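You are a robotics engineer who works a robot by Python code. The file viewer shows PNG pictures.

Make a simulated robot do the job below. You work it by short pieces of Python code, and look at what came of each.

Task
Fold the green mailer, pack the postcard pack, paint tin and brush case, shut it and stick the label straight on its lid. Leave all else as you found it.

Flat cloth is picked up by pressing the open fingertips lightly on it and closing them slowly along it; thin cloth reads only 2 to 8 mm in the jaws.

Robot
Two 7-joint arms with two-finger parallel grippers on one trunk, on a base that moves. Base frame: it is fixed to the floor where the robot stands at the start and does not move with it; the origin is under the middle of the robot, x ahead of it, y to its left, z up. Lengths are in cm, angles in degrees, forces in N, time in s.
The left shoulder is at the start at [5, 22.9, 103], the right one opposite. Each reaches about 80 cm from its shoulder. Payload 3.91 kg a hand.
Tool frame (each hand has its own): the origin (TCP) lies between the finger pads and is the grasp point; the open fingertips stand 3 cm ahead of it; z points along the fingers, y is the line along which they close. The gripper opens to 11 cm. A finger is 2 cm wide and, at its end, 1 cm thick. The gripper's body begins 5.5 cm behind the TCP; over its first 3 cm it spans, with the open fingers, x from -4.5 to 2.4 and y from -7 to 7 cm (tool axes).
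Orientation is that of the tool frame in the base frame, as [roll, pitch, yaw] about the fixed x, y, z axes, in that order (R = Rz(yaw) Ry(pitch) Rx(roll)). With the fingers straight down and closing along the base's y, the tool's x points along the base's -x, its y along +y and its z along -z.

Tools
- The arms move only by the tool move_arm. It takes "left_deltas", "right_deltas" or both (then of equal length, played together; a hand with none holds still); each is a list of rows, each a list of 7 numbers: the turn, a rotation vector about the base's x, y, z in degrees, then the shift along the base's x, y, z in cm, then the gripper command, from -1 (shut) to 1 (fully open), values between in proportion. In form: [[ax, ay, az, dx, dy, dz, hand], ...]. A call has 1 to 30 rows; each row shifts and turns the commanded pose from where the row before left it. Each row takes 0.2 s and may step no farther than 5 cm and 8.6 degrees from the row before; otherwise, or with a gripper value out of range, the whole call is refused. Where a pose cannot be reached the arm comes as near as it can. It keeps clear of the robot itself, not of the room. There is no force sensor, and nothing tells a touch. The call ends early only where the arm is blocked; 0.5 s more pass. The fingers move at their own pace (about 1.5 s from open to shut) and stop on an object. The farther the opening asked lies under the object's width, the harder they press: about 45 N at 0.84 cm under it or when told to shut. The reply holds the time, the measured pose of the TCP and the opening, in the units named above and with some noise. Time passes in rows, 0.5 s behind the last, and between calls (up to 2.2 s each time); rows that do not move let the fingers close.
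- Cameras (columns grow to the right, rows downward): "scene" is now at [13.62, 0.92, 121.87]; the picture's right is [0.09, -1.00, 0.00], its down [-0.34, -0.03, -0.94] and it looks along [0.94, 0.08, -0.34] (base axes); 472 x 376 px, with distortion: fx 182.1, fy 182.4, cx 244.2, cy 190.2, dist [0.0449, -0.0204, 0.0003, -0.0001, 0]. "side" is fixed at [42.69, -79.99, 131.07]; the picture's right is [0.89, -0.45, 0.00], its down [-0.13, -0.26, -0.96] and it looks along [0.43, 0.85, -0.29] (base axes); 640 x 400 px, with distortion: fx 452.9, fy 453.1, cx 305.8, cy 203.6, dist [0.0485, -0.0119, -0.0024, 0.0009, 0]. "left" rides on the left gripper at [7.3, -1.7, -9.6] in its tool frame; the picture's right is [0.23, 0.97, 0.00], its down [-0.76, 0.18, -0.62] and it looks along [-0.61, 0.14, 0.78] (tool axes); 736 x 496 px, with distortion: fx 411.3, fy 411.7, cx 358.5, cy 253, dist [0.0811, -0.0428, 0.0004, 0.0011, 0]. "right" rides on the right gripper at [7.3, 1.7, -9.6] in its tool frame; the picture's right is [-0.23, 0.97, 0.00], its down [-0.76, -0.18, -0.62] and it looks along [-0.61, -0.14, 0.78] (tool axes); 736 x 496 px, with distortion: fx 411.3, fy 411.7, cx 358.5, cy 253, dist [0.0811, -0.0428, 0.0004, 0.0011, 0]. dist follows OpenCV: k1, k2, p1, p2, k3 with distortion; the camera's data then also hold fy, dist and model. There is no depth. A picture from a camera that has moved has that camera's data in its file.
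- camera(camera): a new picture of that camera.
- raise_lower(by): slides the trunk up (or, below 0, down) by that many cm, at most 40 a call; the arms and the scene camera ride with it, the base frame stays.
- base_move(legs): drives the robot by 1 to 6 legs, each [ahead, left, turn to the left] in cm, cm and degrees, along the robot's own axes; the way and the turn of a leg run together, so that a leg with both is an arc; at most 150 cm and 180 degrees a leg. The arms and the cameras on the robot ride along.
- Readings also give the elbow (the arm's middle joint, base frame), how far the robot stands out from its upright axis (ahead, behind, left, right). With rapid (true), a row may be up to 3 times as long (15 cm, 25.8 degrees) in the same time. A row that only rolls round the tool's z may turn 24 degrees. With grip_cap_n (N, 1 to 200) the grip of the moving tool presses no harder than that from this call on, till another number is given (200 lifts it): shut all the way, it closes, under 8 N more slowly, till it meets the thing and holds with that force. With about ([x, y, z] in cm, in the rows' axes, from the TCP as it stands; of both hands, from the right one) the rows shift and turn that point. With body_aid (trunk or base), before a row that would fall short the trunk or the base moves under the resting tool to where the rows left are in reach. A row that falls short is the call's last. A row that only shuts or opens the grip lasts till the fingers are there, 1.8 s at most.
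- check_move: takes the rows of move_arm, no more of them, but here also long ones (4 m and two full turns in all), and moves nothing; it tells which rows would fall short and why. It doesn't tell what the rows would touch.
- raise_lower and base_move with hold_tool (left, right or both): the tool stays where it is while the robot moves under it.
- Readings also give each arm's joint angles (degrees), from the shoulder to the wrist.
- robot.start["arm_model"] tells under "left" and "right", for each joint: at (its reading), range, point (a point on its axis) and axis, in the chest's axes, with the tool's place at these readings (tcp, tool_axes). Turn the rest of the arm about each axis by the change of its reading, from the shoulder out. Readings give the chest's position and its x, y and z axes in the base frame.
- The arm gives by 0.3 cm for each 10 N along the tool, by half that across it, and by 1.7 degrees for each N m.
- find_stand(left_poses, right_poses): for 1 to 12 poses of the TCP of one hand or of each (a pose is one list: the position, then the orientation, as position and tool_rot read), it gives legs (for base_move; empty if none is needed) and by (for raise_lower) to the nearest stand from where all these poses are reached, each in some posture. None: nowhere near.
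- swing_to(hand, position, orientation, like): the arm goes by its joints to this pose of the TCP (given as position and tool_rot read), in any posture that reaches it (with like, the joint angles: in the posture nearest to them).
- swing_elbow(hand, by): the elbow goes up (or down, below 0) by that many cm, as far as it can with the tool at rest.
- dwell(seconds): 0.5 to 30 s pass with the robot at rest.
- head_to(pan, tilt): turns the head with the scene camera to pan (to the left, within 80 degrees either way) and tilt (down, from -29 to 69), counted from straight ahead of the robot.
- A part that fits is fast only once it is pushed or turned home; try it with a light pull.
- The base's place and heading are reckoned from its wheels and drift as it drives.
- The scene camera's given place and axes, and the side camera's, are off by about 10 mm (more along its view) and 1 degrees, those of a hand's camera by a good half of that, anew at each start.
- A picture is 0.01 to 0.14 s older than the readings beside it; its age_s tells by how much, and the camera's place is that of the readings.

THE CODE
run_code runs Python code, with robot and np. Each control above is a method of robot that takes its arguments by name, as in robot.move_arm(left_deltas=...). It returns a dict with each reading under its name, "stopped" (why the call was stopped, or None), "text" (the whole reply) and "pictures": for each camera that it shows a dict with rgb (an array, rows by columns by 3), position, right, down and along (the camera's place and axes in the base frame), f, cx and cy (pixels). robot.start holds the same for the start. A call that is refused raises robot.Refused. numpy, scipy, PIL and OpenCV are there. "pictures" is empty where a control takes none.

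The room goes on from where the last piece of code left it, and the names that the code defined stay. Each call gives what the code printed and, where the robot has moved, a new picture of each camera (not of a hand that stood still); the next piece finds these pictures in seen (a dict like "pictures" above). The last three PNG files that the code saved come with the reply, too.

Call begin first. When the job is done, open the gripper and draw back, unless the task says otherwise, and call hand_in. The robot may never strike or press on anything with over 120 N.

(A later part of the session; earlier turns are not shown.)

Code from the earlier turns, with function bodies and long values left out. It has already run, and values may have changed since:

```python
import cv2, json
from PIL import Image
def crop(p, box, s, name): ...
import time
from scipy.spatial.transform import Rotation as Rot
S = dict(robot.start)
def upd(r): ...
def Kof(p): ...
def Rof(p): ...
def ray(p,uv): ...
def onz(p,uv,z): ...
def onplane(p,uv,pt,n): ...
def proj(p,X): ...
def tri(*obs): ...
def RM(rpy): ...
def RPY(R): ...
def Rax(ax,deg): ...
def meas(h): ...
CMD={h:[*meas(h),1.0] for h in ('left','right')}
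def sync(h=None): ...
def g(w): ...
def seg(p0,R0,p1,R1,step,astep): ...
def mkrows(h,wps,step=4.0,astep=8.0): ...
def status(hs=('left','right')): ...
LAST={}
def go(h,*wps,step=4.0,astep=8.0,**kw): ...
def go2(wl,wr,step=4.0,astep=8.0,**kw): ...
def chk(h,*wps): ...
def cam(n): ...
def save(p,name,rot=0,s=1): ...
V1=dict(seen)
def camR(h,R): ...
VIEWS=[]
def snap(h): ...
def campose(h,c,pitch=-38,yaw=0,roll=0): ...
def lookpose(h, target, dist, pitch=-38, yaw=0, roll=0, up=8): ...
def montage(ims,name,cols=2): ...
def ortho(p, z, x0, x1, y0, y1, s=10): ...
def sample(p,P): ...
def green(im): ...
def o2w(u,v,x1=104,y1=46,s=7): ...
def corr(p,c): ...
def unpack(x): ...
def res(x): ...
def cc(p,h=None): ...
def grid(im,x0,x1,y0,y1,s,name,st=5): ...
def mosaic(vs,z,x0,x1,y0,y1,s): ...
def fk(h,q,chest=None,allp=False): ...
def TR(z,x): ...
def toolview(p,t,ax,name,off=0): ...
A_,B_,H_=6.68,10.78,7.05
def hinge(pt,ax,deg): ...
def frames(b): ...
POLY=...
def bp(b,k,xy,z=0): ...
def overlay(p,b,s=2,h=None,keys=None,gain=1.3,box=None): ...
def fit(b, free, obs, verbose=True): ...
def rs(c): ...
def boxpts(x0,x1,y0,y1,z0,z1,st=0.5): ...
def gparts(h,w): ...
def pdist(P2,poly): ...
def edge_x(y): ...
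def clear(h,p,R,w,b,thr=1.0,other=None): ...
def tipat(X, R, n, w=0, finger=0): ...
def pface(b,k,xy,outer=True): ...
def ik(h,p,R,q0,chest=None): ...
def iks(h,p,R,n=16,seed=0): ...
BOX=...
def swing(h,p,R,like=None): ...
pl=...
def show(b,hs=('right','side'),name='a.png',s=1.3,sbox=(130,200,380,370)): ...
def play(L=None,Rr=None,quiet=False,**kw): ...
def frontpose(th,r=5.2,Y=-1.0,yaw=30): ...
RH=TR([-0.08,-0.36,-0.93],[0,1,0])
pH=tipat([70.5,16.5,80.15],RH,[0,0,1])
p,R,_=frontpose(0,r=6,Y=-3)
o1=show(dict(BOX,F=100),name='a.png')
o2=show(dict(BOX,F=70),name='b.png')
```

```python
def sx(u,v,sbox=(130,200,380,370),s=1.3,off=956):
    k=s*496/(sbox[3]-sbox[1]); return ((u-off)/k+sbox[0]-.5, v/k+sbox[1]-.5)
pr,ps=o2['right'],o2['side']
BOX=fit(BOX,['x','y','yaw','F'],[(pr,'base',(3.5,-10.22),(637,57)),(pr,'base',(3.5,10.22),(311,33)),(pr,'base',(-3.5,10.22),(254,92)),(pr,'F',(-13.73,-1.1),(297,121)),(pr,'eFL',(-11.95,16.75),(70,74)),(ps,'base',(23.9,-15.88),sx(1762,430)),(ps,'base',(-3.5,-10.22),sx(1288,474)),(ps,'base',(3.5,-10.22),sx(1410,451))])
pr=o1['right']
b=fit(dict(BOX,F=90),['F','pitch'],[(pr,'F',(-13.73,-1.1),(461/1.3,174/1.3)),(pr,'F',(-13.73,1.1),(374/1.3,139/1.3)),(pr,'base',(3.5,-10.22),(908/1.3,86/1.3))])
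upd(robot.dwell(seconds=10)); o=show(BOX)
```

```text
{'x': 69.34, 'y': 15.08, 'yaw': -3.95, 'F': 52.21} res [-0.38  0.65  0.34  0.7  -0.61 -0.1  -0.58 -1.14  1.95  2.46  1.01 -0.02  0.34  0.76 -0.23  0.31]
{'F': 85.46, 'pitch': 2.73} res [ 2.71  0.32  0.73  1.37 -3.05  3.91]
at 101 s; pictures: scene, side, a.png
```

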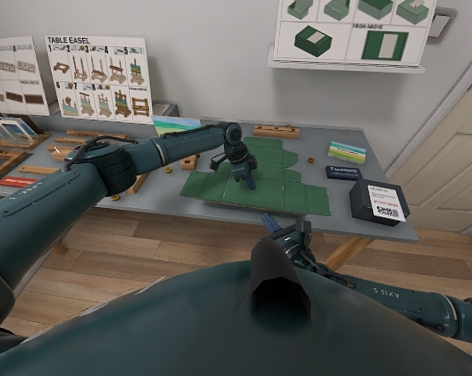

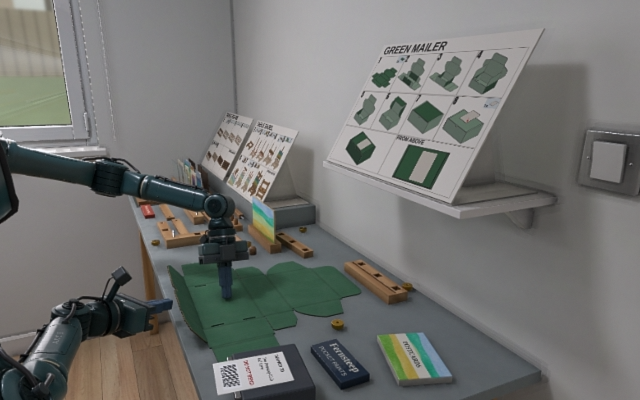

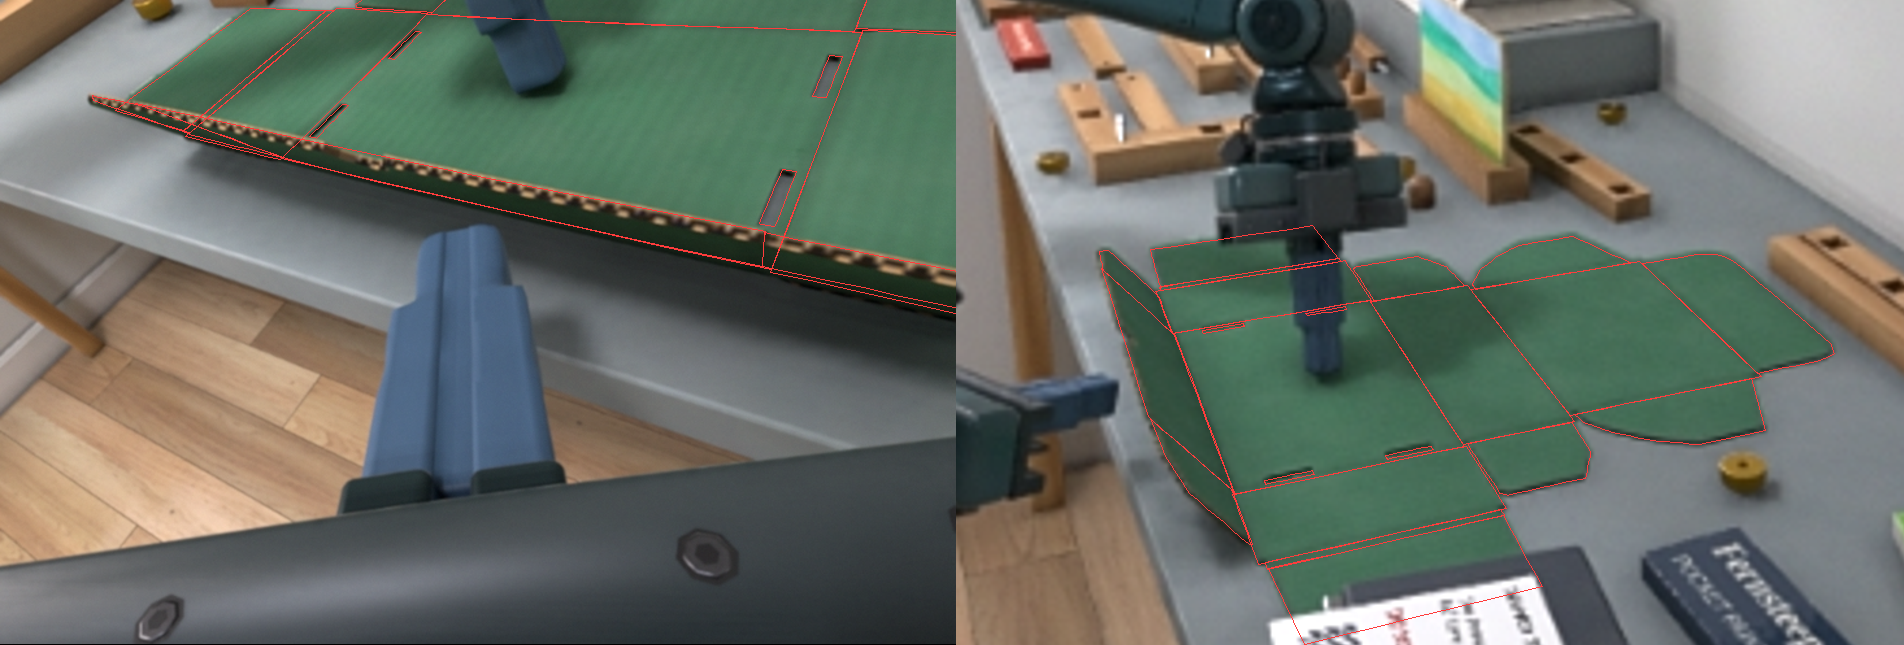

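```python
_src_play=play
def play(L=None,Rr=None,quiet=False,**kw):
    n=max(len(L or []),len(Rr or []))
    def pad(rows,h):
        if rows is None: return None
        return [list(map(float,r)) for r in rows]+[[0,0,0,0,0,0,float(rows[-1][6])]]*(n-len(rows))
    L=pad(L,'left');Rr=pad(Rr,'right'); hs=[h for h,x in (('left',L),('right',Rr)) if x]
    for i in range(0,n,30):
        a={}
        if L: a['left_deltas']=L[i:i+30]
        if Rr: a['right_deltas']=Rr[i:i+30]
        r=upd(robot.move_arm(**a,**kw)); LAST['r']=r
        for h,rows in (('left',L),('right',Rr)):
            if rows:
                for q in rows[i:i+30]:
                    CMD[h][0]=CMD[h][0]+np.array(q[3:6]); CMD[h][1]=Rot.from_rotvec(q[:3],degrees=True).as_matrix()@CMD[h][1]; CMD[h][2]=q[6]
        extra=[l for l in r['text'].split('\n') if l.split(':')[0] not in robot.start and 'joints allow' not in l]
        if extra: print('NOTE',extra)
        if r['stopped'] or any(('reach' in l or 'short' in l or 'blocked' in l) for l in extra):
            print('STOPPED',r['stopped']); status(hs)
            for h in hs: sync(h)
            raise RuntimeError('move ended early')
    if not quiet: status(hs)
    return True
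def pinch(b,k,xy,d,xd,back=0):
    # fingertips at xy on panel k (flat coords), pointing along d, camera toward xd
    f=frames(b)[k]; R=TR(f[:3,:3]@[*d,0],f[:3,:3]@[*xd,0]); return bp(b,k,xy,-0.08)-R[:,2]*(3+back),R
def ok(h,*wps):
    good=True
    rows,_=mkrows(h,wps,1000,1000)
    r=robot.check_move(**{h+'_deltas':[list(map(float,x)) for x in rows]})
    if 'every row' not in r['text']: print(r['text']); return False
    return True
def fp(th,back=0,r=3.2,Y=2.5,be=20): return pinch(dict(BOX,F=th),'F',(-A_-r,Y),(np.cos(np.radians(be)),-np.sin(np.radians(be))),(0,1),back)
for th,w in((52,2.2),(90,.2),(132,.2)):
    p,R=fp(th); print(th,p,clear('left',p,R,w,dict(BOX,F=th),1.5))
print(ok('left',(CMD['left'][0]+[0,0,12],None),fp(52,6),fp(52),*[fp(t) for t in (70,90,110,120,135)]))
```

```text
52 [59.22 19.31 84.96] {'f+:F': 1.02, 'f-:table': 1.03, 'f-:F': 1.02}
90 [62.91 19.06 86.24] {'f+:F': 0.02, 'f-:F': 0.02}
132 [66.93 18.78 84.69] {'f+:table': 1.46, 'f+:base': 1.26, 'f+:F': 0.02, 'f-:F': 0.02}
left hand would fall short: row 8 (row 8: the arm is stretched; short by 0.8 cm and 7.0 degrees; the last pose is in reach with the trunk moved by -15.0 cm; with body_aid the robot looks for a place from which the rows are in reach)
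False
at 101 s; pictures: scene, side
```

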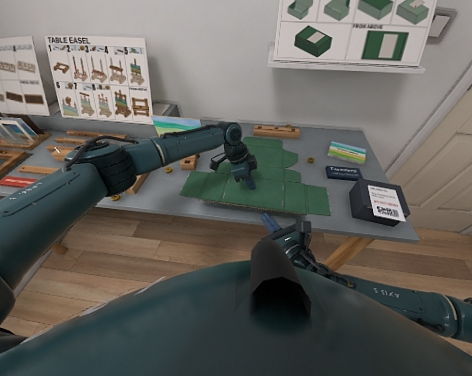

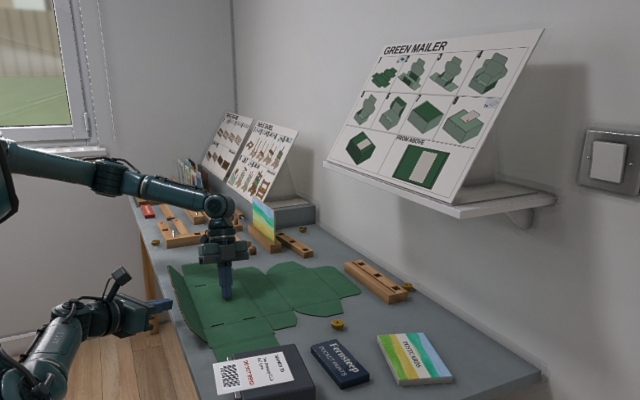

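```python
go('left',(CMD['left'][0]+[0,0,2],None),(CMD['left'][0]+[-2,3,14],None),quiet=True)
RP=campose('right',[64,-8,110],pitch=-25,yaw=60,roll=0)
print(RP[0]); 
if ok('right',([54,-2,92],None),RP): go('right',([54,-2,92],None),RP)
r=upd(robot.base_move(legs=[[8,0,0]])); sync()
if ok('left',fp(52,7),fp(52),*[fp(t) for t in (70,90,110,120,135)]):
    go('left',(*fp(52,7),g(2.2)))
o=show(BOX,('left','right'))
```

```text
[ 62.62 -10.36  98.13]
right hand would fall short: row 2 (row 2: joint 7 at its end (1 is at the shoulder); short by 5.6 cm and 26.0 degrees; another posture of the arm reaches the last pose; with body_aid the robot looks for a place from which the rows are in reach)
left hand would fall short: row 1 (row 1: joint 4 at its end (1 is at the shoulder); short by 0.7 cm and 1.0 degrees; another posture of the arm reaches the last pose; with body_aid the robot looks for a place from which the rows are in reach)
at 108 s; pictures: scene, right, left, side, a.png
```

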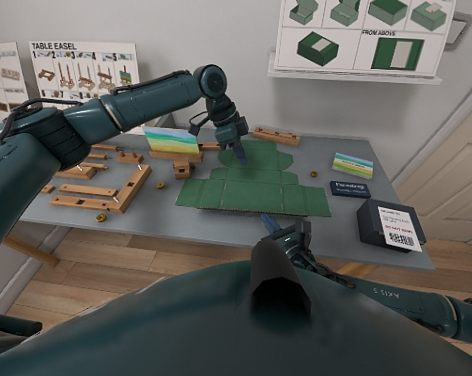

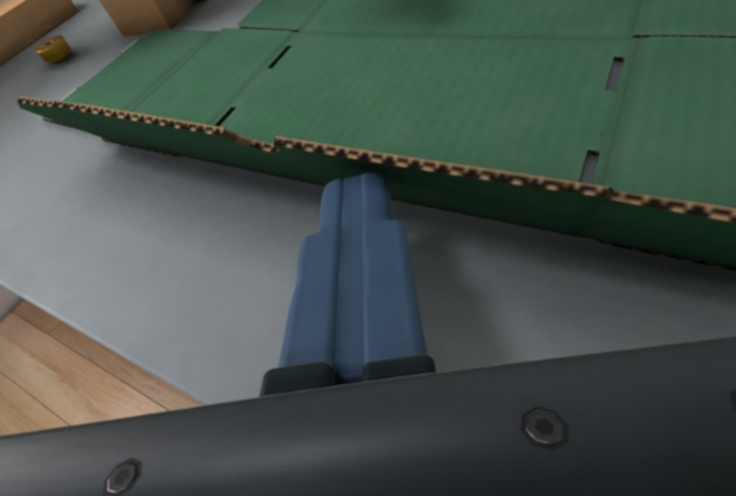

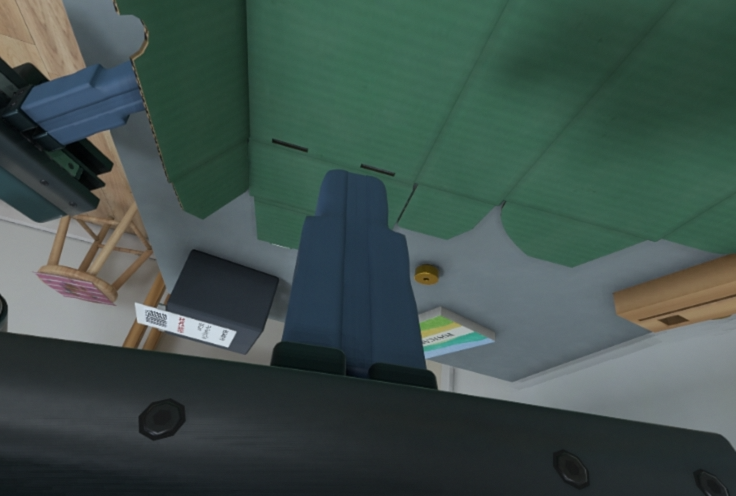

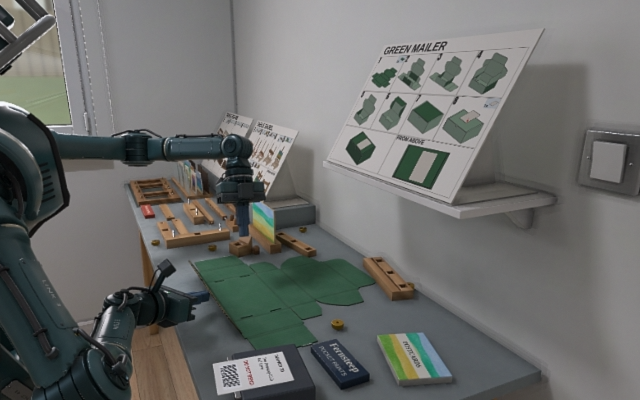

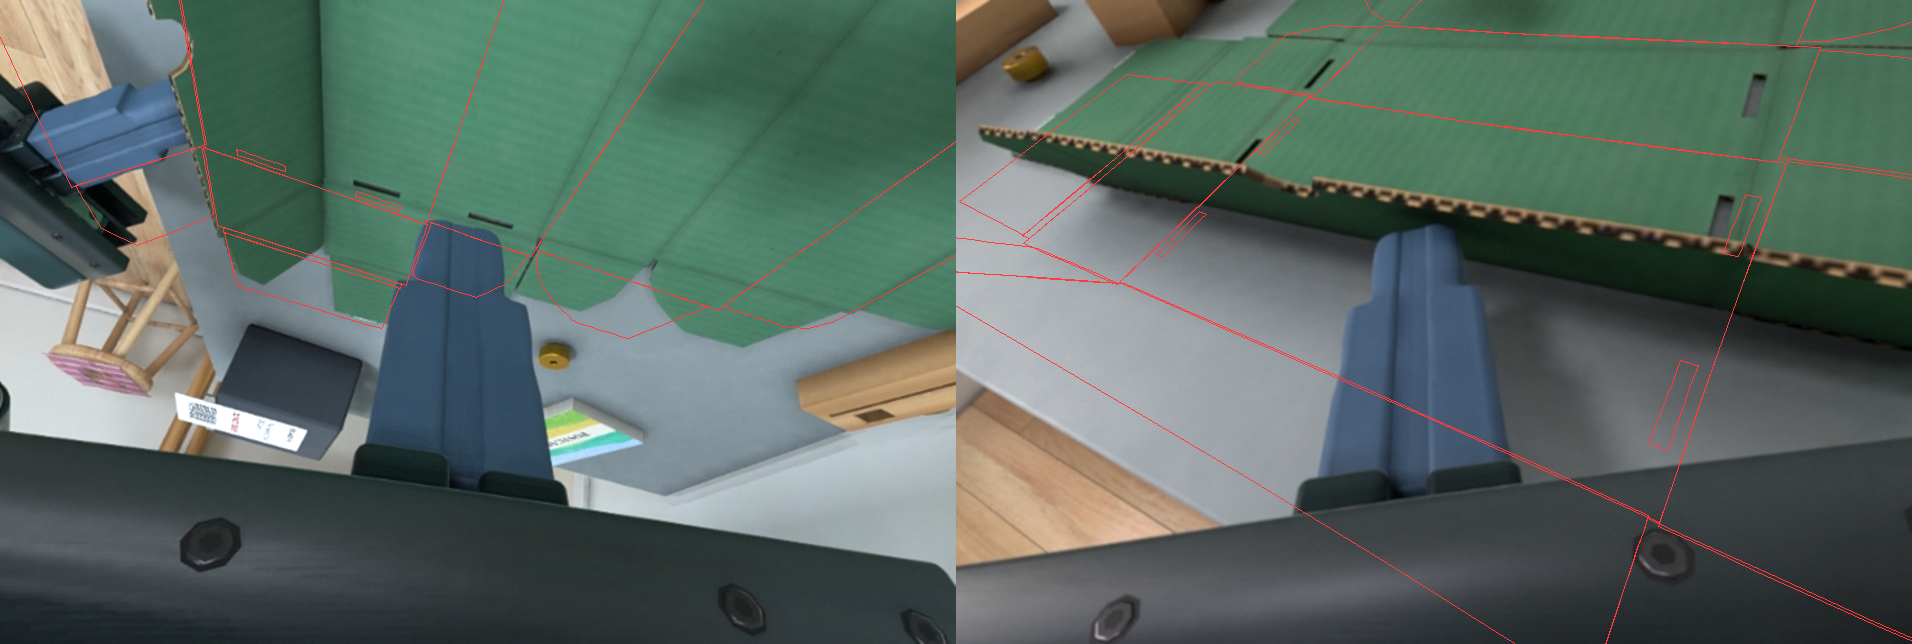

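```python
def mv(h,*wps,**kw):
    if not ok(h,*wps): raise RuntimeError('not in reach, nothing moved')
    return go(h,*wps,**kw)
print(S['robot x, y, heading'],CMD['right'][0])
mv('right',(CMD['right'][0]+[-2,-2,0.5],None),(CMD['right'][0]+[-1,-10,12],None),step=2)
mv('left',campose('left',[92,16,116],pitch=-48,yaw=0))
pl=snap('left')
a=ortho(cc(VIEWS[2]),82.5,90,118,-15,35,16); b=ortho(cc(pl),82.5,90,118,-15,35,16); c=ortho(cc(V1['left'],'left'),82.5,90,118,-15,35,16)
grid(np.concatenate([c,b],0),62,118,-15,35,16,'a.png')
```

```text
[23.81, 14.61, 0.2] [62.25 10.47 85.04]
right hand would fall short: row 2 (row 2: joint 4 at its end (1 is at the shoulder); short by 0.8 cm and 0.0 degrees; the last pose is in reach with the trunk moved by 5.0 cm; with body_aid the robot looks for a place from which the rows are in reach)
Traceback (most recent call last):
  File "code33", line 6, in <module>
    mv('right',(CMD['right'][0]+[-2,-2,0.5],None),(CMD['right'][0]+[-1,-10,12],None),step=2)
    ~~^^^^^^^^^^^^^^^^^^^^^^^^^^^^^^^^^^^^^^^^^^^^^^^^^^^^^^^^^^^^^^^^^^^^^^^^^^^^^^^^^^^^^^
  File "code33", line 3, in mv
    if not ok(h,*wps): raise RuntimeError('not in reach, nothing moved')
                       ^^^^^^^^^^^^^^^^^^^^^^^^^^^^^^^^^^^^^^^^^^^^^^^^^
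RuntimeError: not in reach, nothing moved
at 108 s; pictures: scene, side
```

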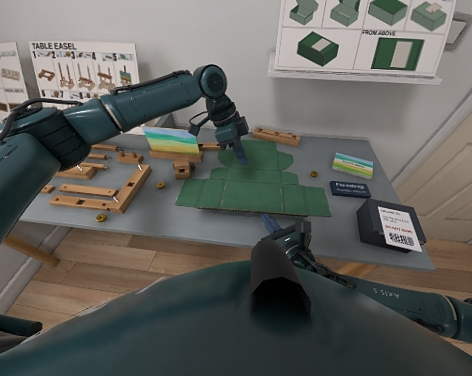

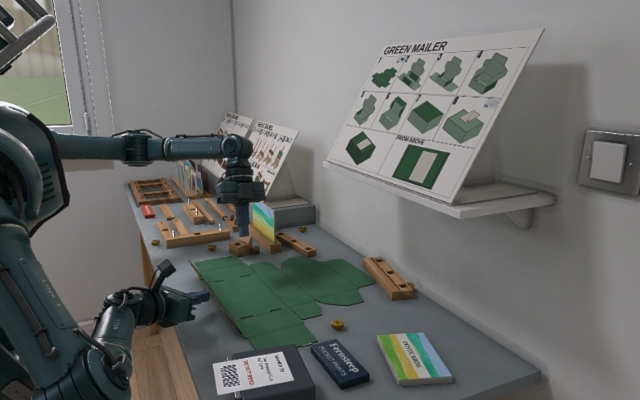

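```python
mv('right',(CMD['right'][0]+[-1.5,-1.5,0.5],None),([61,5,93],None),([65,-4,98],None),step=2)
mv('left',campose('left',[88,18,116],pitch=-52,yaw=0))
pl=snap('left')
b=ortho(cc(pl),82.5,90,118,-15,35,16); c=ortho(cc(V1['left'],'left'),82.5,90,118,-15,35,16)
grid(c,90,118,-15,35,16,'a.png');grid(b,90,118,-15,35,16,'b.png')
```

```text
right pos [65.08 -3.9  98.27] rpy [-180.   -74.7   30. ] w 0.0 err [0.08 0.1  0.27] [0. 0. 0.] J [37.9, 77.8, -71.5, 139.4, -23.5, -32.7, -90.0] elb [34.57, -38.17, 110.77]
left pos [ 91.04  18.11 104.19] rpy [-163.5  -50.   -21. ] w 0.0 err [0.09 0.12 0.01] [ 0.32  0.05 -0.11] J [97.8, 12.8, -104.6, 74.0, 49.3, -59.6, -114.8] elb [59.6, 42.73, 120.93]
at 115 s; pictures: scene, right, left, side, a.png, b.png
```

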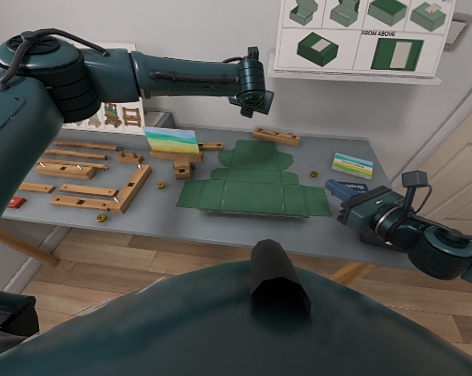

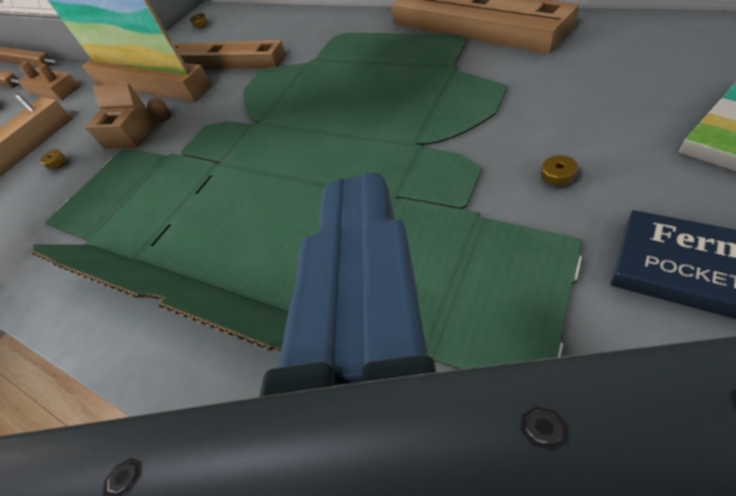

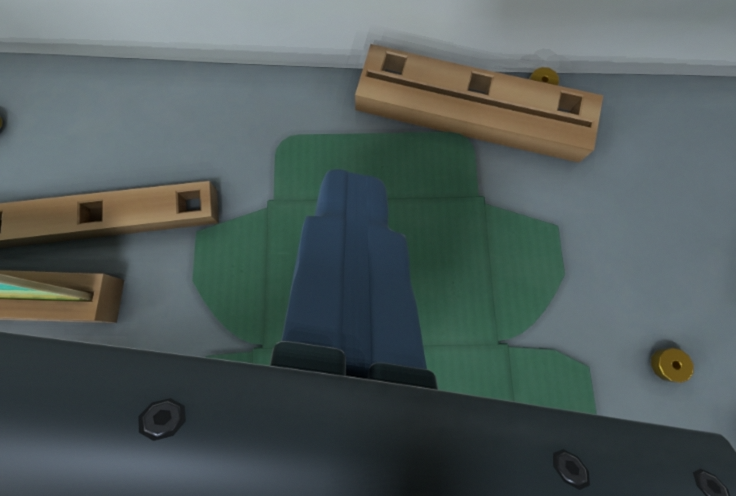

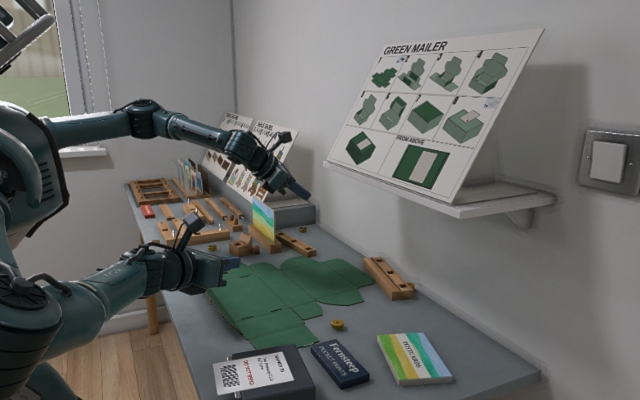

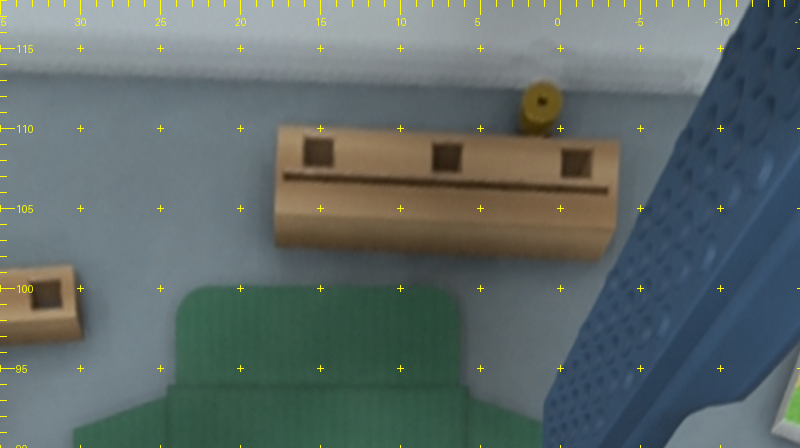

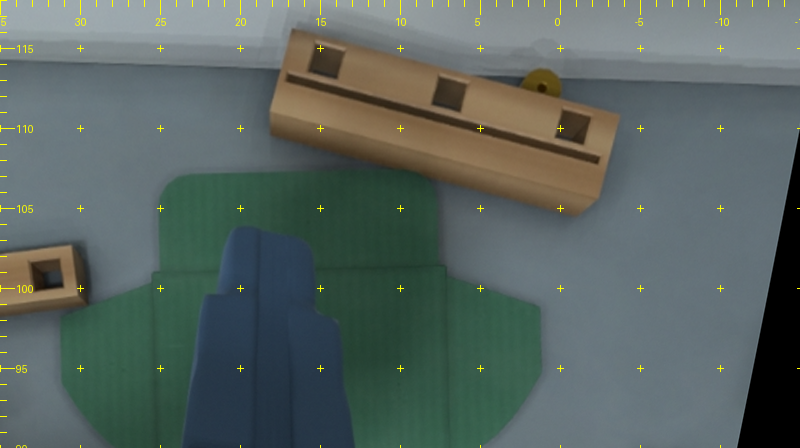

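```python
from scipy.optimize import minimize
def classes(p):
    im=cv2.GaussianBlur(p['rgb'],(0,0),0.8); hsv=cv2.cvtColor(im,cv2.COLOR_RGB2HSV).astype(float); H,Sa,V=hsv[...,0]*2,hsv[...,1]/255,hsv[...,2]
    gr=(H>95)&(H<163)&(Sa>0.22)&(V>14)
    ig=((H>=163)&(H<240)&(Sa>0.28))|((V<48)&~gr)
    h=p.get('h')
    if h in('left','right'):
        m=np.zeros(gr.shape,np.uint8)
        cv2.fillPoly(m,[np.array([(0,328),(736,420),(736,496),(0,496)] if h=='left' else [(0,428),(736,330),(736,496),(0,496)])],1); ig|=m>0; gr&=m==0
    ig=cv2.dilate(ig.astype(np.uint8),np.ones((3,3)))>0
    return gr,ig
def und(p):
    gr,ig=classes(p); K=Kof(p); mx,my=cv2.initUndistortRectifyMap(K,np.array(p['dist']),None,K,gr.shape[::-1],cv2.CV_32FC1)
    G=cv2.remap(gr.astype(np.float32),mx,my,cv2.INTER_LINEAR); W=cv2.remap((~ig).astype(np.float32),mx,my,cv2.INTER_LINEAR)
    return cc(p),G,W
def render(q,b,shape):
    m=np.zeros(shape,np.uint8); f=frames(b); R=Rof(q)
    for k,v in POLY.items():
        P=np.c_[np.array(v),np.full(len(v),-.08),np.ones(len(v))]@f[k].T; C=(P[:,:3]-q['position'])@R.T
        if (C[:,2]<1).all(): continue
        if (C[:,2]<1).any():
            D=[]
            for i in range(len(C)):
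                a,c=C[i],C[(i+1)%len(C)]
                if a[2]>=1: D.append(a)
                if (a[2]>=1)!=(c[2]>=1): D.append(a+(c-a)*(1-a[2])/(c[2]-a[2]))
            C=np.array(D)
        uv=C[:,:2]/C[:,2:]*[q['f'],q['fy']]+[q['cx'],q['cy']]
        cv2.fillPoly(m,[np.round(uv*16).astype(np.int32)],255,cv2.LINE_AA,4)
    return m.astype(np.float32)/255
def sfit(b,free,pics,scale=None):
    U=[und(p) for p in pics]; sc=np.array([1.0 if k in 'xyz' else 2.0 if k in('yaw','pitch','roll') else 6.0 for k in free]); x0=np.array([b[k] for k in free],float)
    def cost(x):
        c=dict(b); c.update(zip(free,x0+x*sc)); t=0
        for q,G,W in U:
            d=np.linalg.norm(q['position']-np.array([c['x'],c['y'],c['z']])); t+=(np.abs(render(q,c,G.shape)-G)*W).sum()*min(2.5,d/30)
        return t/1000
    x=np.zeros(len(free))
    for s0 in (1.5,0.5):
        so=minimize(cost,x,method='Nelder-Mead',options=dict(initial_simplex=np.r_[[x],x+s0*np.eye(len(x))],xatol=.02,fatol=.003,maxfev=150*len(x))); x=so.x
    c=dict(b); c.update(zip(free,map(float,x0+x*sc))); print({k:round(c[k],2) for k in free},'cost',round(float(so.fun),1)); return c
def ov(b,pics,name='a.png',s=1.1,sbox=(130,170,400,370)):
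    ims=[overlay(p,b,s*496/(sbox[3]-sbox[1]),box=sbox) if p['h']=='side' else overlay(p,b,s) for p in pics]
    H=max(i.shape[0] for i in ims); Image.fromarray(np.concatenate([np.pad(i,((0,H-i.shape[0]),(0,0),(0,0))) for i in ims],1)).save(name)
pr=snap('right'); ps=snap('side'); t=time.time()
BOX=sfit(dict(BOX,x=75,y=16,yaw=0),['x','y','yaw','F'],[pl,pr,ps]); print(time.time()-t); ov(BOX,[pr,ps])
```

```text
{'x': 75.22, 'y': 15.53, 'yaw': 1.29, 'F': 53.53} cost 9.4
3.4154953956604004
at 115 s; pictures: a.png
```

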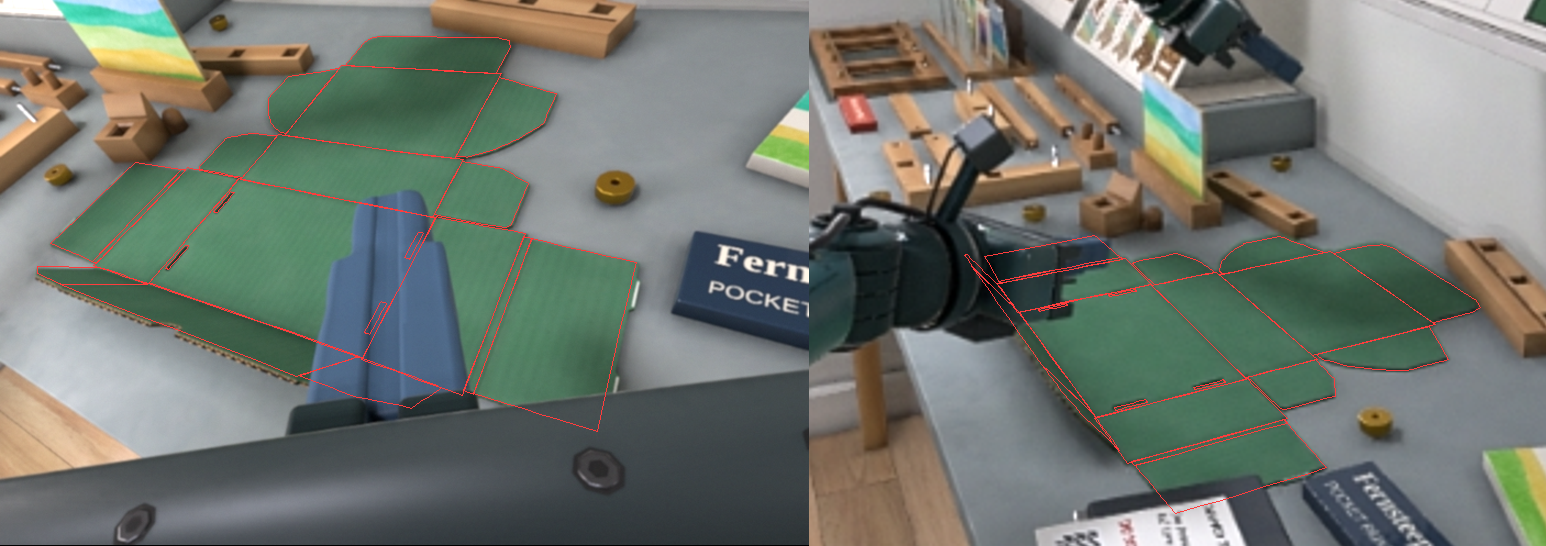

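```python
BOX['F']=52.5
mv('left',([68,24,104],RH),(*fp(52.5,6),g(2.4)))
pl=snap('left'); ov(BOX,[pl,snap('right')])
b=dict(BOX,x=68,y=14.7,yaw=0)
sv=dict(BOX); BOX=b; print(ok('left',*[fp(t) for t in (52,70,90,110,120,138)])); BOX=sv
```

```text
left pos [61.59 20.87 89.65] rpy [140.7  15.7  78.6] w 2.43 err [0.27 0.07 0.18] [ 0.03 -0.07 -0.18] J [65.6, 43.2, -96.3, 134.5, 21.7, -69.9, 5.8] elb [50.6, 57.41, 106.53]
True
at 120 s; pictures: scene, left, side, a.png
```

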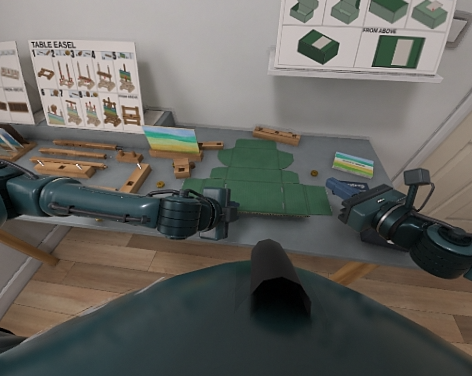

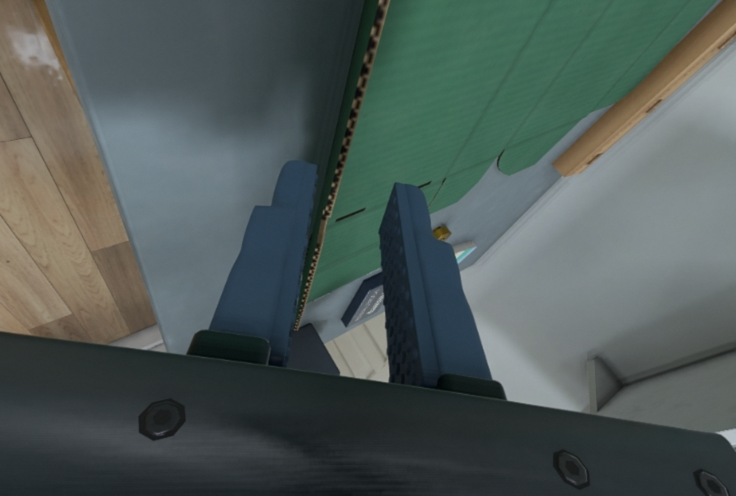

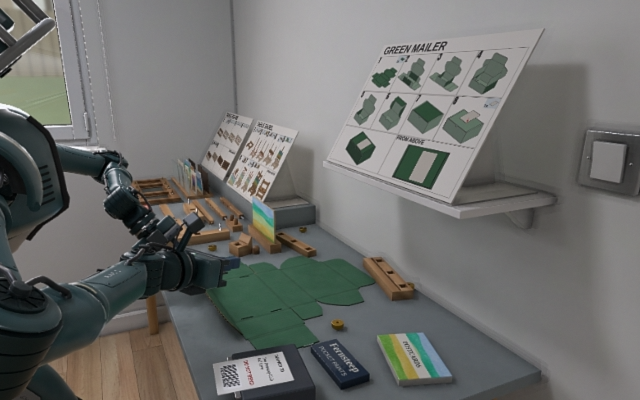

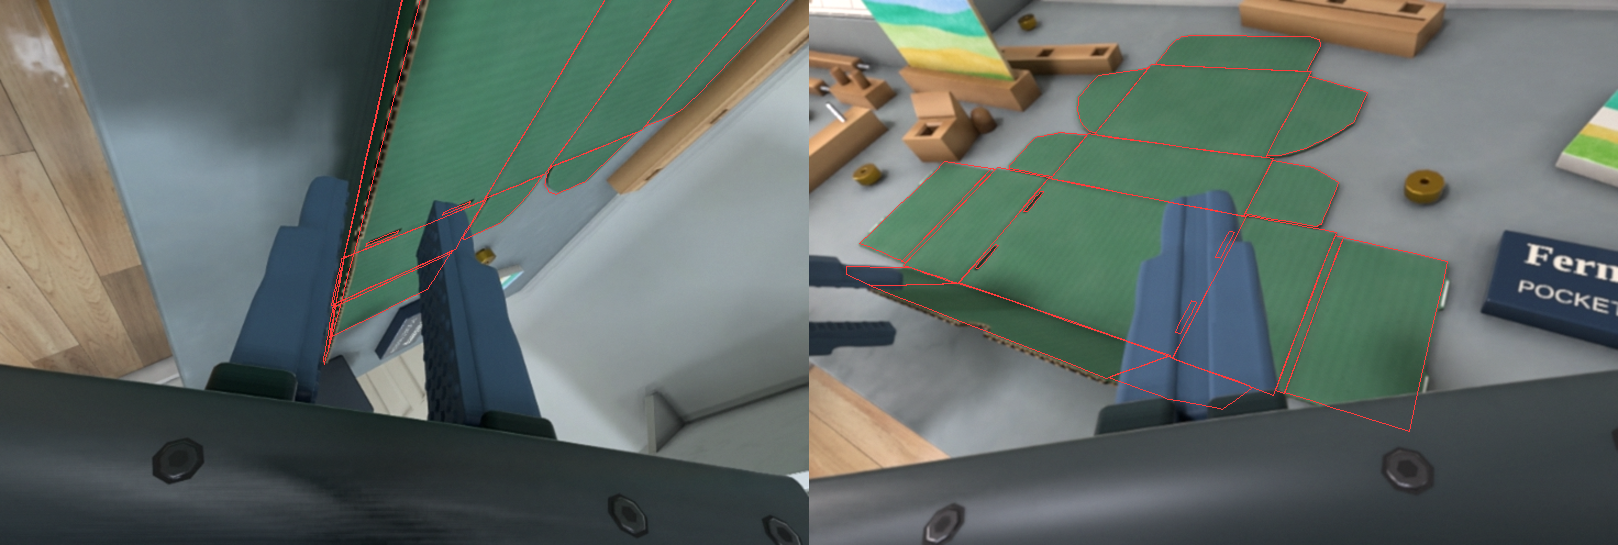

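```python
def grip(h,v,cap=None,n=1):
    kw={} if cap is None else dict(grip_cap_n=cap)
    rows=[[0,0,0,0,0,0,v]]*n
    play(rows if h=='left' else None,rows if h=='right' else None,quiet=True,**kw); print(h,'width',S[h+'_grip_width'])
mv('left',fp(52.5),step=1.5); grip('left',-1,40,2)
BOX.update(x=68.3,y=14.7,yaw=0)
mv('left',fp(52.5),step=1.5)
mv('left',*[fp(t) for t in range(60,101,5)])
BOX['F']=100; pr=snap('right'); ps=snap('side'); b=sfit(BOX,['x','y','yaw','F'],[pr,ps]); ov(b,[pr,ps]); print(S['left_grip_width'])
```

```text
left pos [65.07 19.01 84.96] rpy [140.7  15.7  78.6] w 2.43 err [ 0.27  0.19 -0.04] [ 0.03 -0.07 -0.18] J [62.1, 37.6, -97.3, 122.3, 18.5, -63.5, 4.7] elb [51.31, 54.98, 104.24]
left width 0.27
left pos [58.13 18.34 85.11] rpy [140.7  15.6  77.5] w 0.23 err [0.17 0.11 0.11] [ 0.13 -0.09  0.01] J [57.4, 37.0, -100.9, 132.3, 9.5, -73.0, 10.0] elb [50.5, 54.59, 102.06]
left pos [62.96 18.39 86.09] rpy [-169.4   19.8   93.3] w 0.23 err [ 0.29  0.16 -0.06] [-0.11 -0.03 -0.31] J [69.7, 32.6, -88.5, 102.7, 87.8, -69.2, -21.8] elb [54.18, 52.51, 106.97]
{'x': 68.4, 'y': 14.71, 'yaw': -0.24, 'F': 105.02} cost 9.6
0.23
at 127 s; pictures: scene, left, side, a.png
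```

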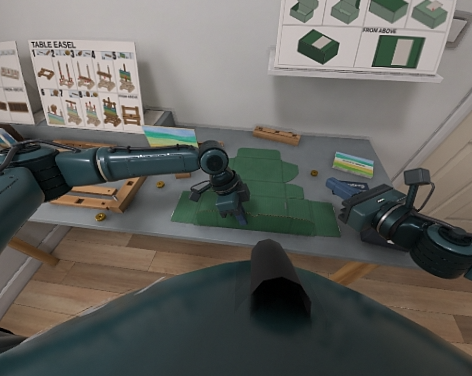

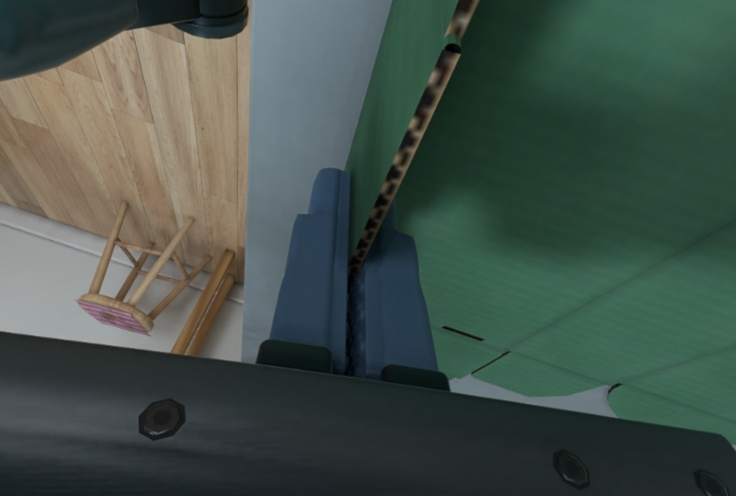

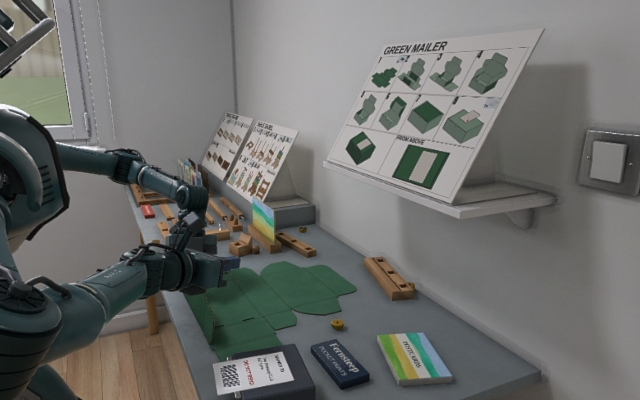

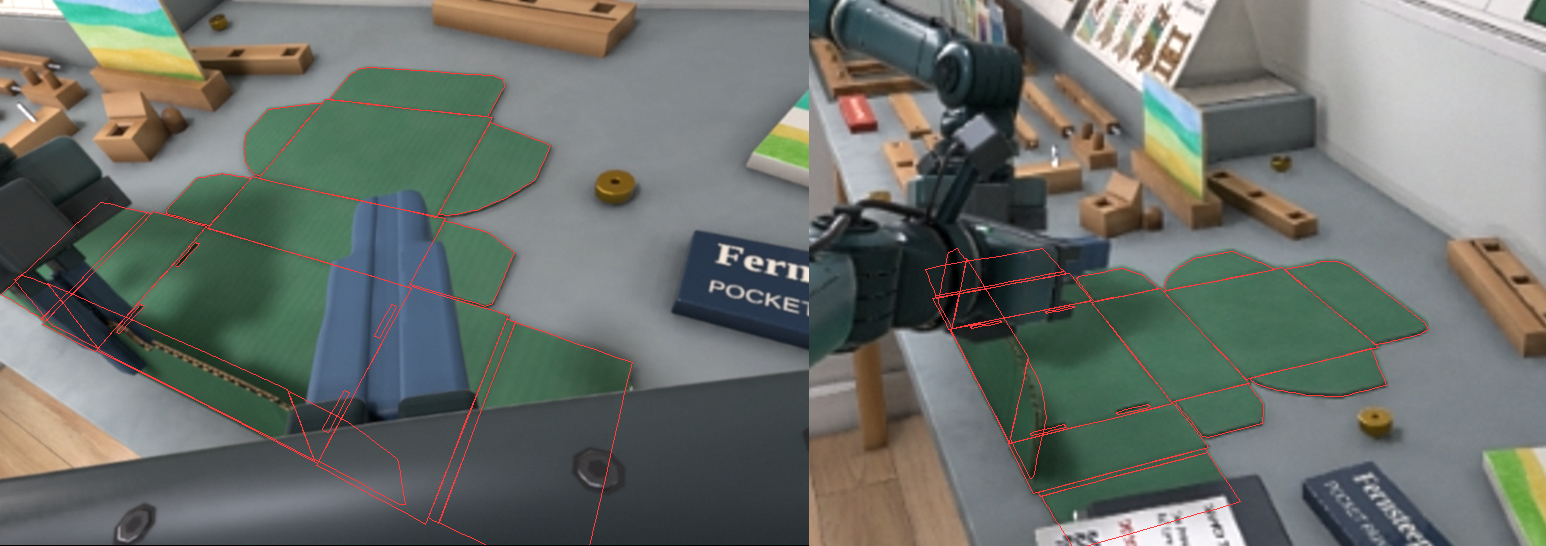

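```python
mv('left',*[fp(t) for t in (105,110,115,120,124,128)]); print(S['left_grip_width'])
pa=snap('right')
mv('left',*[fp(t) for t in (120,110,100,90)],quiet=True); grip('left',g(3.5))
mv('left',fp(90,7),step=2)
BOX['F']=90; pl=snap('left'); pr=snap('right'); ov(dict(BOX,F=128),[pa],'b.png'); ov(BOX,[pl,pr])
```

```text
left pos [65.54 18.38 85.01] rpy [-140.4   15.8  102.4] w 0.23 err [0.21 0.15 0.05] [-0.13 -0.17 -0.19] J [66.5, 20.2, -84.3, 69.9, 111.5, -88.8, -37.4] elb [56.36, 46.31, 104.98]
0.23
left width 3.56
left pos [61.91 20.63 92.91] rpy [179.7  20.2  89.7] w 3.56 err [0.29 0.01 0.09] [-0.2  -0.28 -0.2 ] J [76.5, 40.6, -86.2, 117.7, 83.3, -70.7, -14.3] elb [53.06, 55.95, 110.87]
at 132 s; pictures: scene, left, side, b.png, a.png
```

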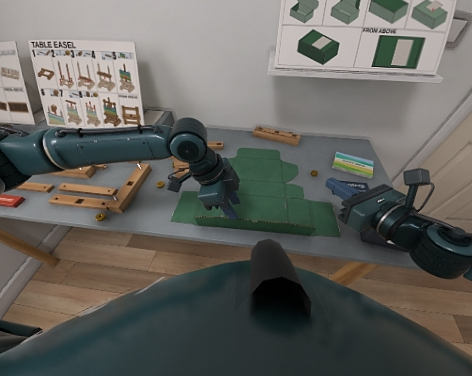

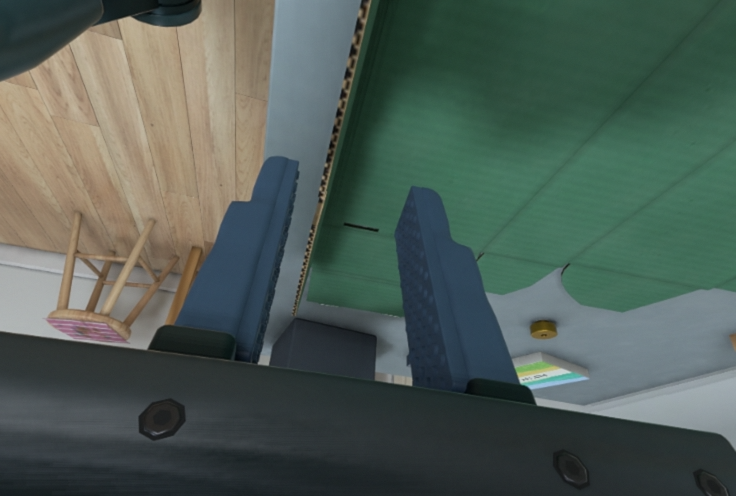

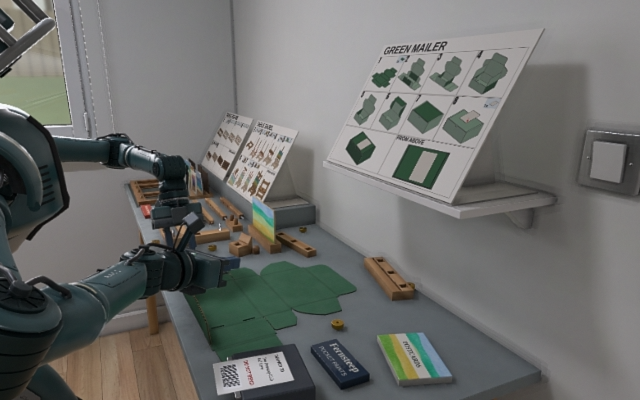

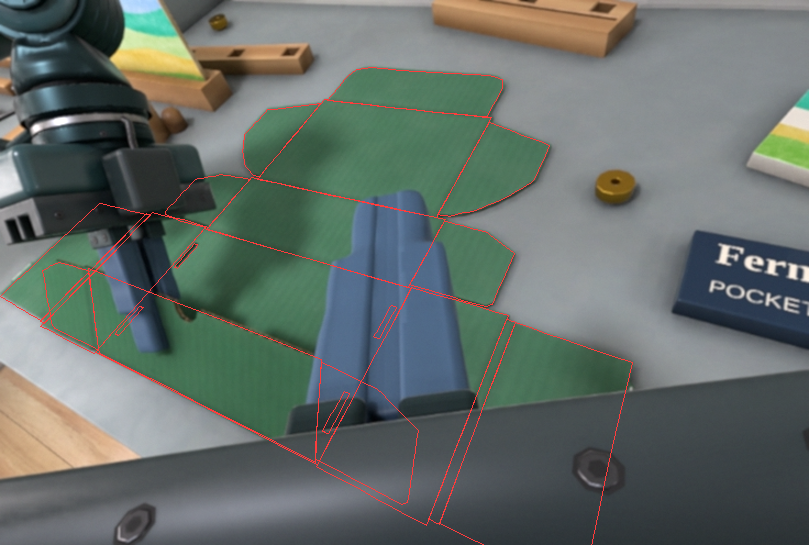

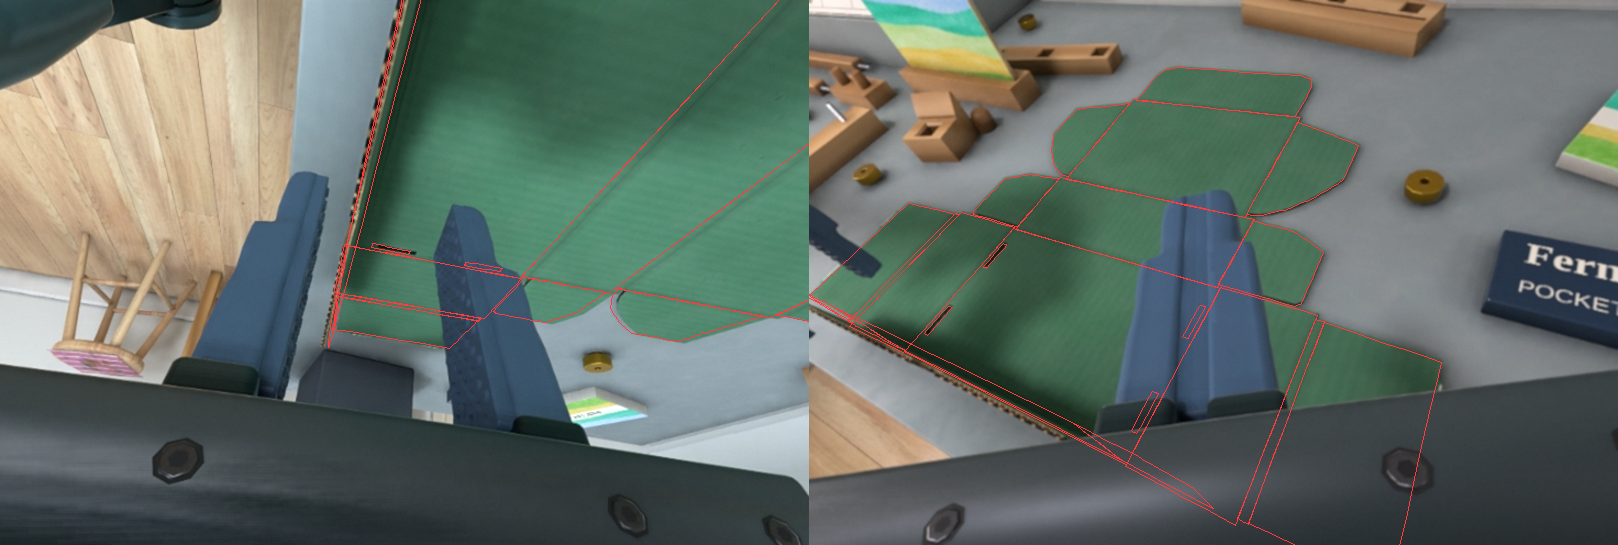

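```python
BOX.update(x=68.4,y=14.7,yaw=-0.2,F=87)
def tilted(b,a,lift=0):
    c=dict(b,pitch=-a); c['x']=b['x']-A_+A_*np.cos(np.radians(a)); c['z']=b['z']+A_*np.sin(np.radians(a))+lift; return c
def backpose(th,X=18,Y=-8.0):
    b=dict(BOX,B=th); P,n=pface(b,'L',(X,Y)); z=np.array([0,1.,0])-0.10*n+np.array([0,0,-0.12*np.sin(np.radians(th))])
    R=TR(z,Rax('y',0)@[0,0,1]); return tipat(P,R,n),R,b
for th in (25,45,70,95):
    p,R,b=backpose(th); print(th,p,clear('right',p,R,0,b,1.5))
S0=S['chest position']; S['chest position']=[30,14.6,117]
for th in (25,95):
    for x in iks('right',*backpose(th)[:2])[:3]: print(th,x)
def bpin(th,al=32,back=0,xy=(10.2,-9.0),b=None):
    a=np.radians(al); return pinch(dict(b or BOX,B=th),'B',xy,(-np.sin(a),np.cos(a)),(-1,0),back)
for th,w in ((50,2.2),(90,.25),(132,.25)):
    p,R=bpin(th); print(th,p,clear('right',p,R,w,dict(BOX,B=th),1.5))
    for x in iks('right',p,R)[:2]: print(th,x)
S['chest position']=S0
```

```text
25 [86.47  3.73 83.74] {'f+:L': 0.44, 'f+:wR': 0.5, 'f-:L': -0.0, 'f-:wR': -0.07, 'body:table': -1.47, 'body:eBR': 1.05, 'body:wR': 0.51}
45 [84.37  3.72 87.16] {'f+:L': 0.74, 'f+:wR': 0.77, 'f-:L': -0.0, 'f-:wR': -0.08, 'body:eBR': 0.86, 'body:wR': 0.47}
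70 [80.37  3.71 90.11] {'f+:L': 0.98, 'f+:wR': 1.1, 'f-:L': -0.0, 'f-:wR': -0.07, 'body:wR': 0.49}
95 [75.53  3.86 92.2 ] {'f+:L': 1.04, 'f+:wR': 1.23, 'f-:L': 0.0, 'f-:wR': -0.02, 'body:wR': 0.23}
95 (57, array([  61.,   49.,  -88.,   83.,  -12.,   58., -111.]), array([ 54., -30., 106.]))
95 (56, array([  53.,   48.,  -76.,   83.,  -22.,   59., -105.]), array([ 53., -30., 104.]))
95 (49, array([ 38.,  43., -52.,  83., -40.,  66., -94.]), array([ 51., -28.,  99.]))
50 [78.32  3.12 84.13] {'f+:B': 1.02, 'f+:eBR': 1.02, 'f-:table': 0.75, 'f-:B': 1.02, 'f-:eBR': 1.02, 'body:table': 1.11, 'body:eBR': 0.94, 'body:wR': -0.08}
50 (41, array([  69.,   32., -103.,   55.,  -20.,   74.,  108.]), array([ 61., -23., 107.]))
50 (40, array([  69.,   32., -102.,   55.,  -22.,   75.,  109.]), array([ 60., -23., 107.]))
90 [75.04  3.13 85.33] {'f+:B': 0.04, 'f+:L': 1.48, 'f+:eBR': 0.04, 'f+:wR': 1.2, 'f-:B': 0.04, 'f-:L': 1.48, 'f-:eBR': 0.04, 'f-:wR': 1.2, 'body:eBR': 0.94, 'body:wR': -0.08}
90 (53, array([ 64.,  51., -94.,  91., -41.,  41.,  91.]), array([ 54., -31., 108.]))
90 (53, array([ 36.,  45., -52.,  91., 109., -58., -74.]), array([ 50., -29.,  99.]))
132 [71.62  3.14 84.02] {'f+:table': 1.29, 'f+:base': 1.09, 'f+:B': 0.04, 'f+:L': 1.48, 'f+:eBR': 0.04, 'f+:SR': 1.49, 'f+:wR': 1.2, 'f-:B': 0.04, 'f-:L': 1.48, 'f-:eBR': 0.04, 'f-:wR': 1.2, 'body:table': 0.82, 'body:eBR': 0.94, 'body:SR': 0.62, 'body:tR': 0.81, 'body:iR': 1.04, 'body:wR': -0.08, 'cam:table': -0.72, 'cam:iR': -0.0}
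132 (37, array([ 52.,  59., -93., 107., -12.,  10.,  19.]), array([ 49., -34., 106.]))
132 (37, array([ 38.,  59., -76., 107., -47.,  14.,  50.]), array([ 47., -34., 103.]))
at 132 s; pictures: none, as the robot has not moved
```

```python
res_=[]
for side in (-1,1):
  for al in (15,25,35,45,55):
    for X in (9.5,10.5,11.5,12.5):
      for Y in (-9.3,-10.2,-11.5):
        a=np.radians(al); m=9
        for th,w in((132,.25),):
            b=dict(BOX,B=th); p,R=pinch(b,'B',(X,Y),(-np.sin(a),np.cos(a)),(side,0)); c=clear('right',p,R,w,b,3)
            m=min([m]+[v for k,v in c.items() if k[0]!='f' or k.split(':')[1] in('table','base','SR')])
        res_.append((m,side,al,X,Y))
for Y in (-9.3,-10.2,-11.5): print(sorted([r for r in res_ if r[4]==Y],reverse=True)[:5])
```

```text
[(0.81, 1, 25, 11.5, -9.3), (0.68, 1, 25, 12.5, -9.3), (0.41, 1, 15, 12.5, -9.3), (0.22, 1, 35, 10.5, -9.3), (0.22, 1, 35, 9.5, -9.3)]
[(1.44, 1, 25, 12.5, -10.2), (0.81, 1, 25, 11.5, -10.2), (0.47, 1, 35, 11.5, -10.2), (0.41, 1, 15, 12.5, -10.2), (0.28, 1, 35, 10.5, -10.2)]
[(1.56, 1, 35, 11.5, -11.5), (1.55, 1, 25, 12.5, -11.5), (1.09, 1, 35, 10.5, -11.5), (1.05, 1, 35, 12.5, -11.5), (0.81, 1, 25, 11.5, -11.5)]
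at 132 s; pictures: none, as the robot has not moved
```

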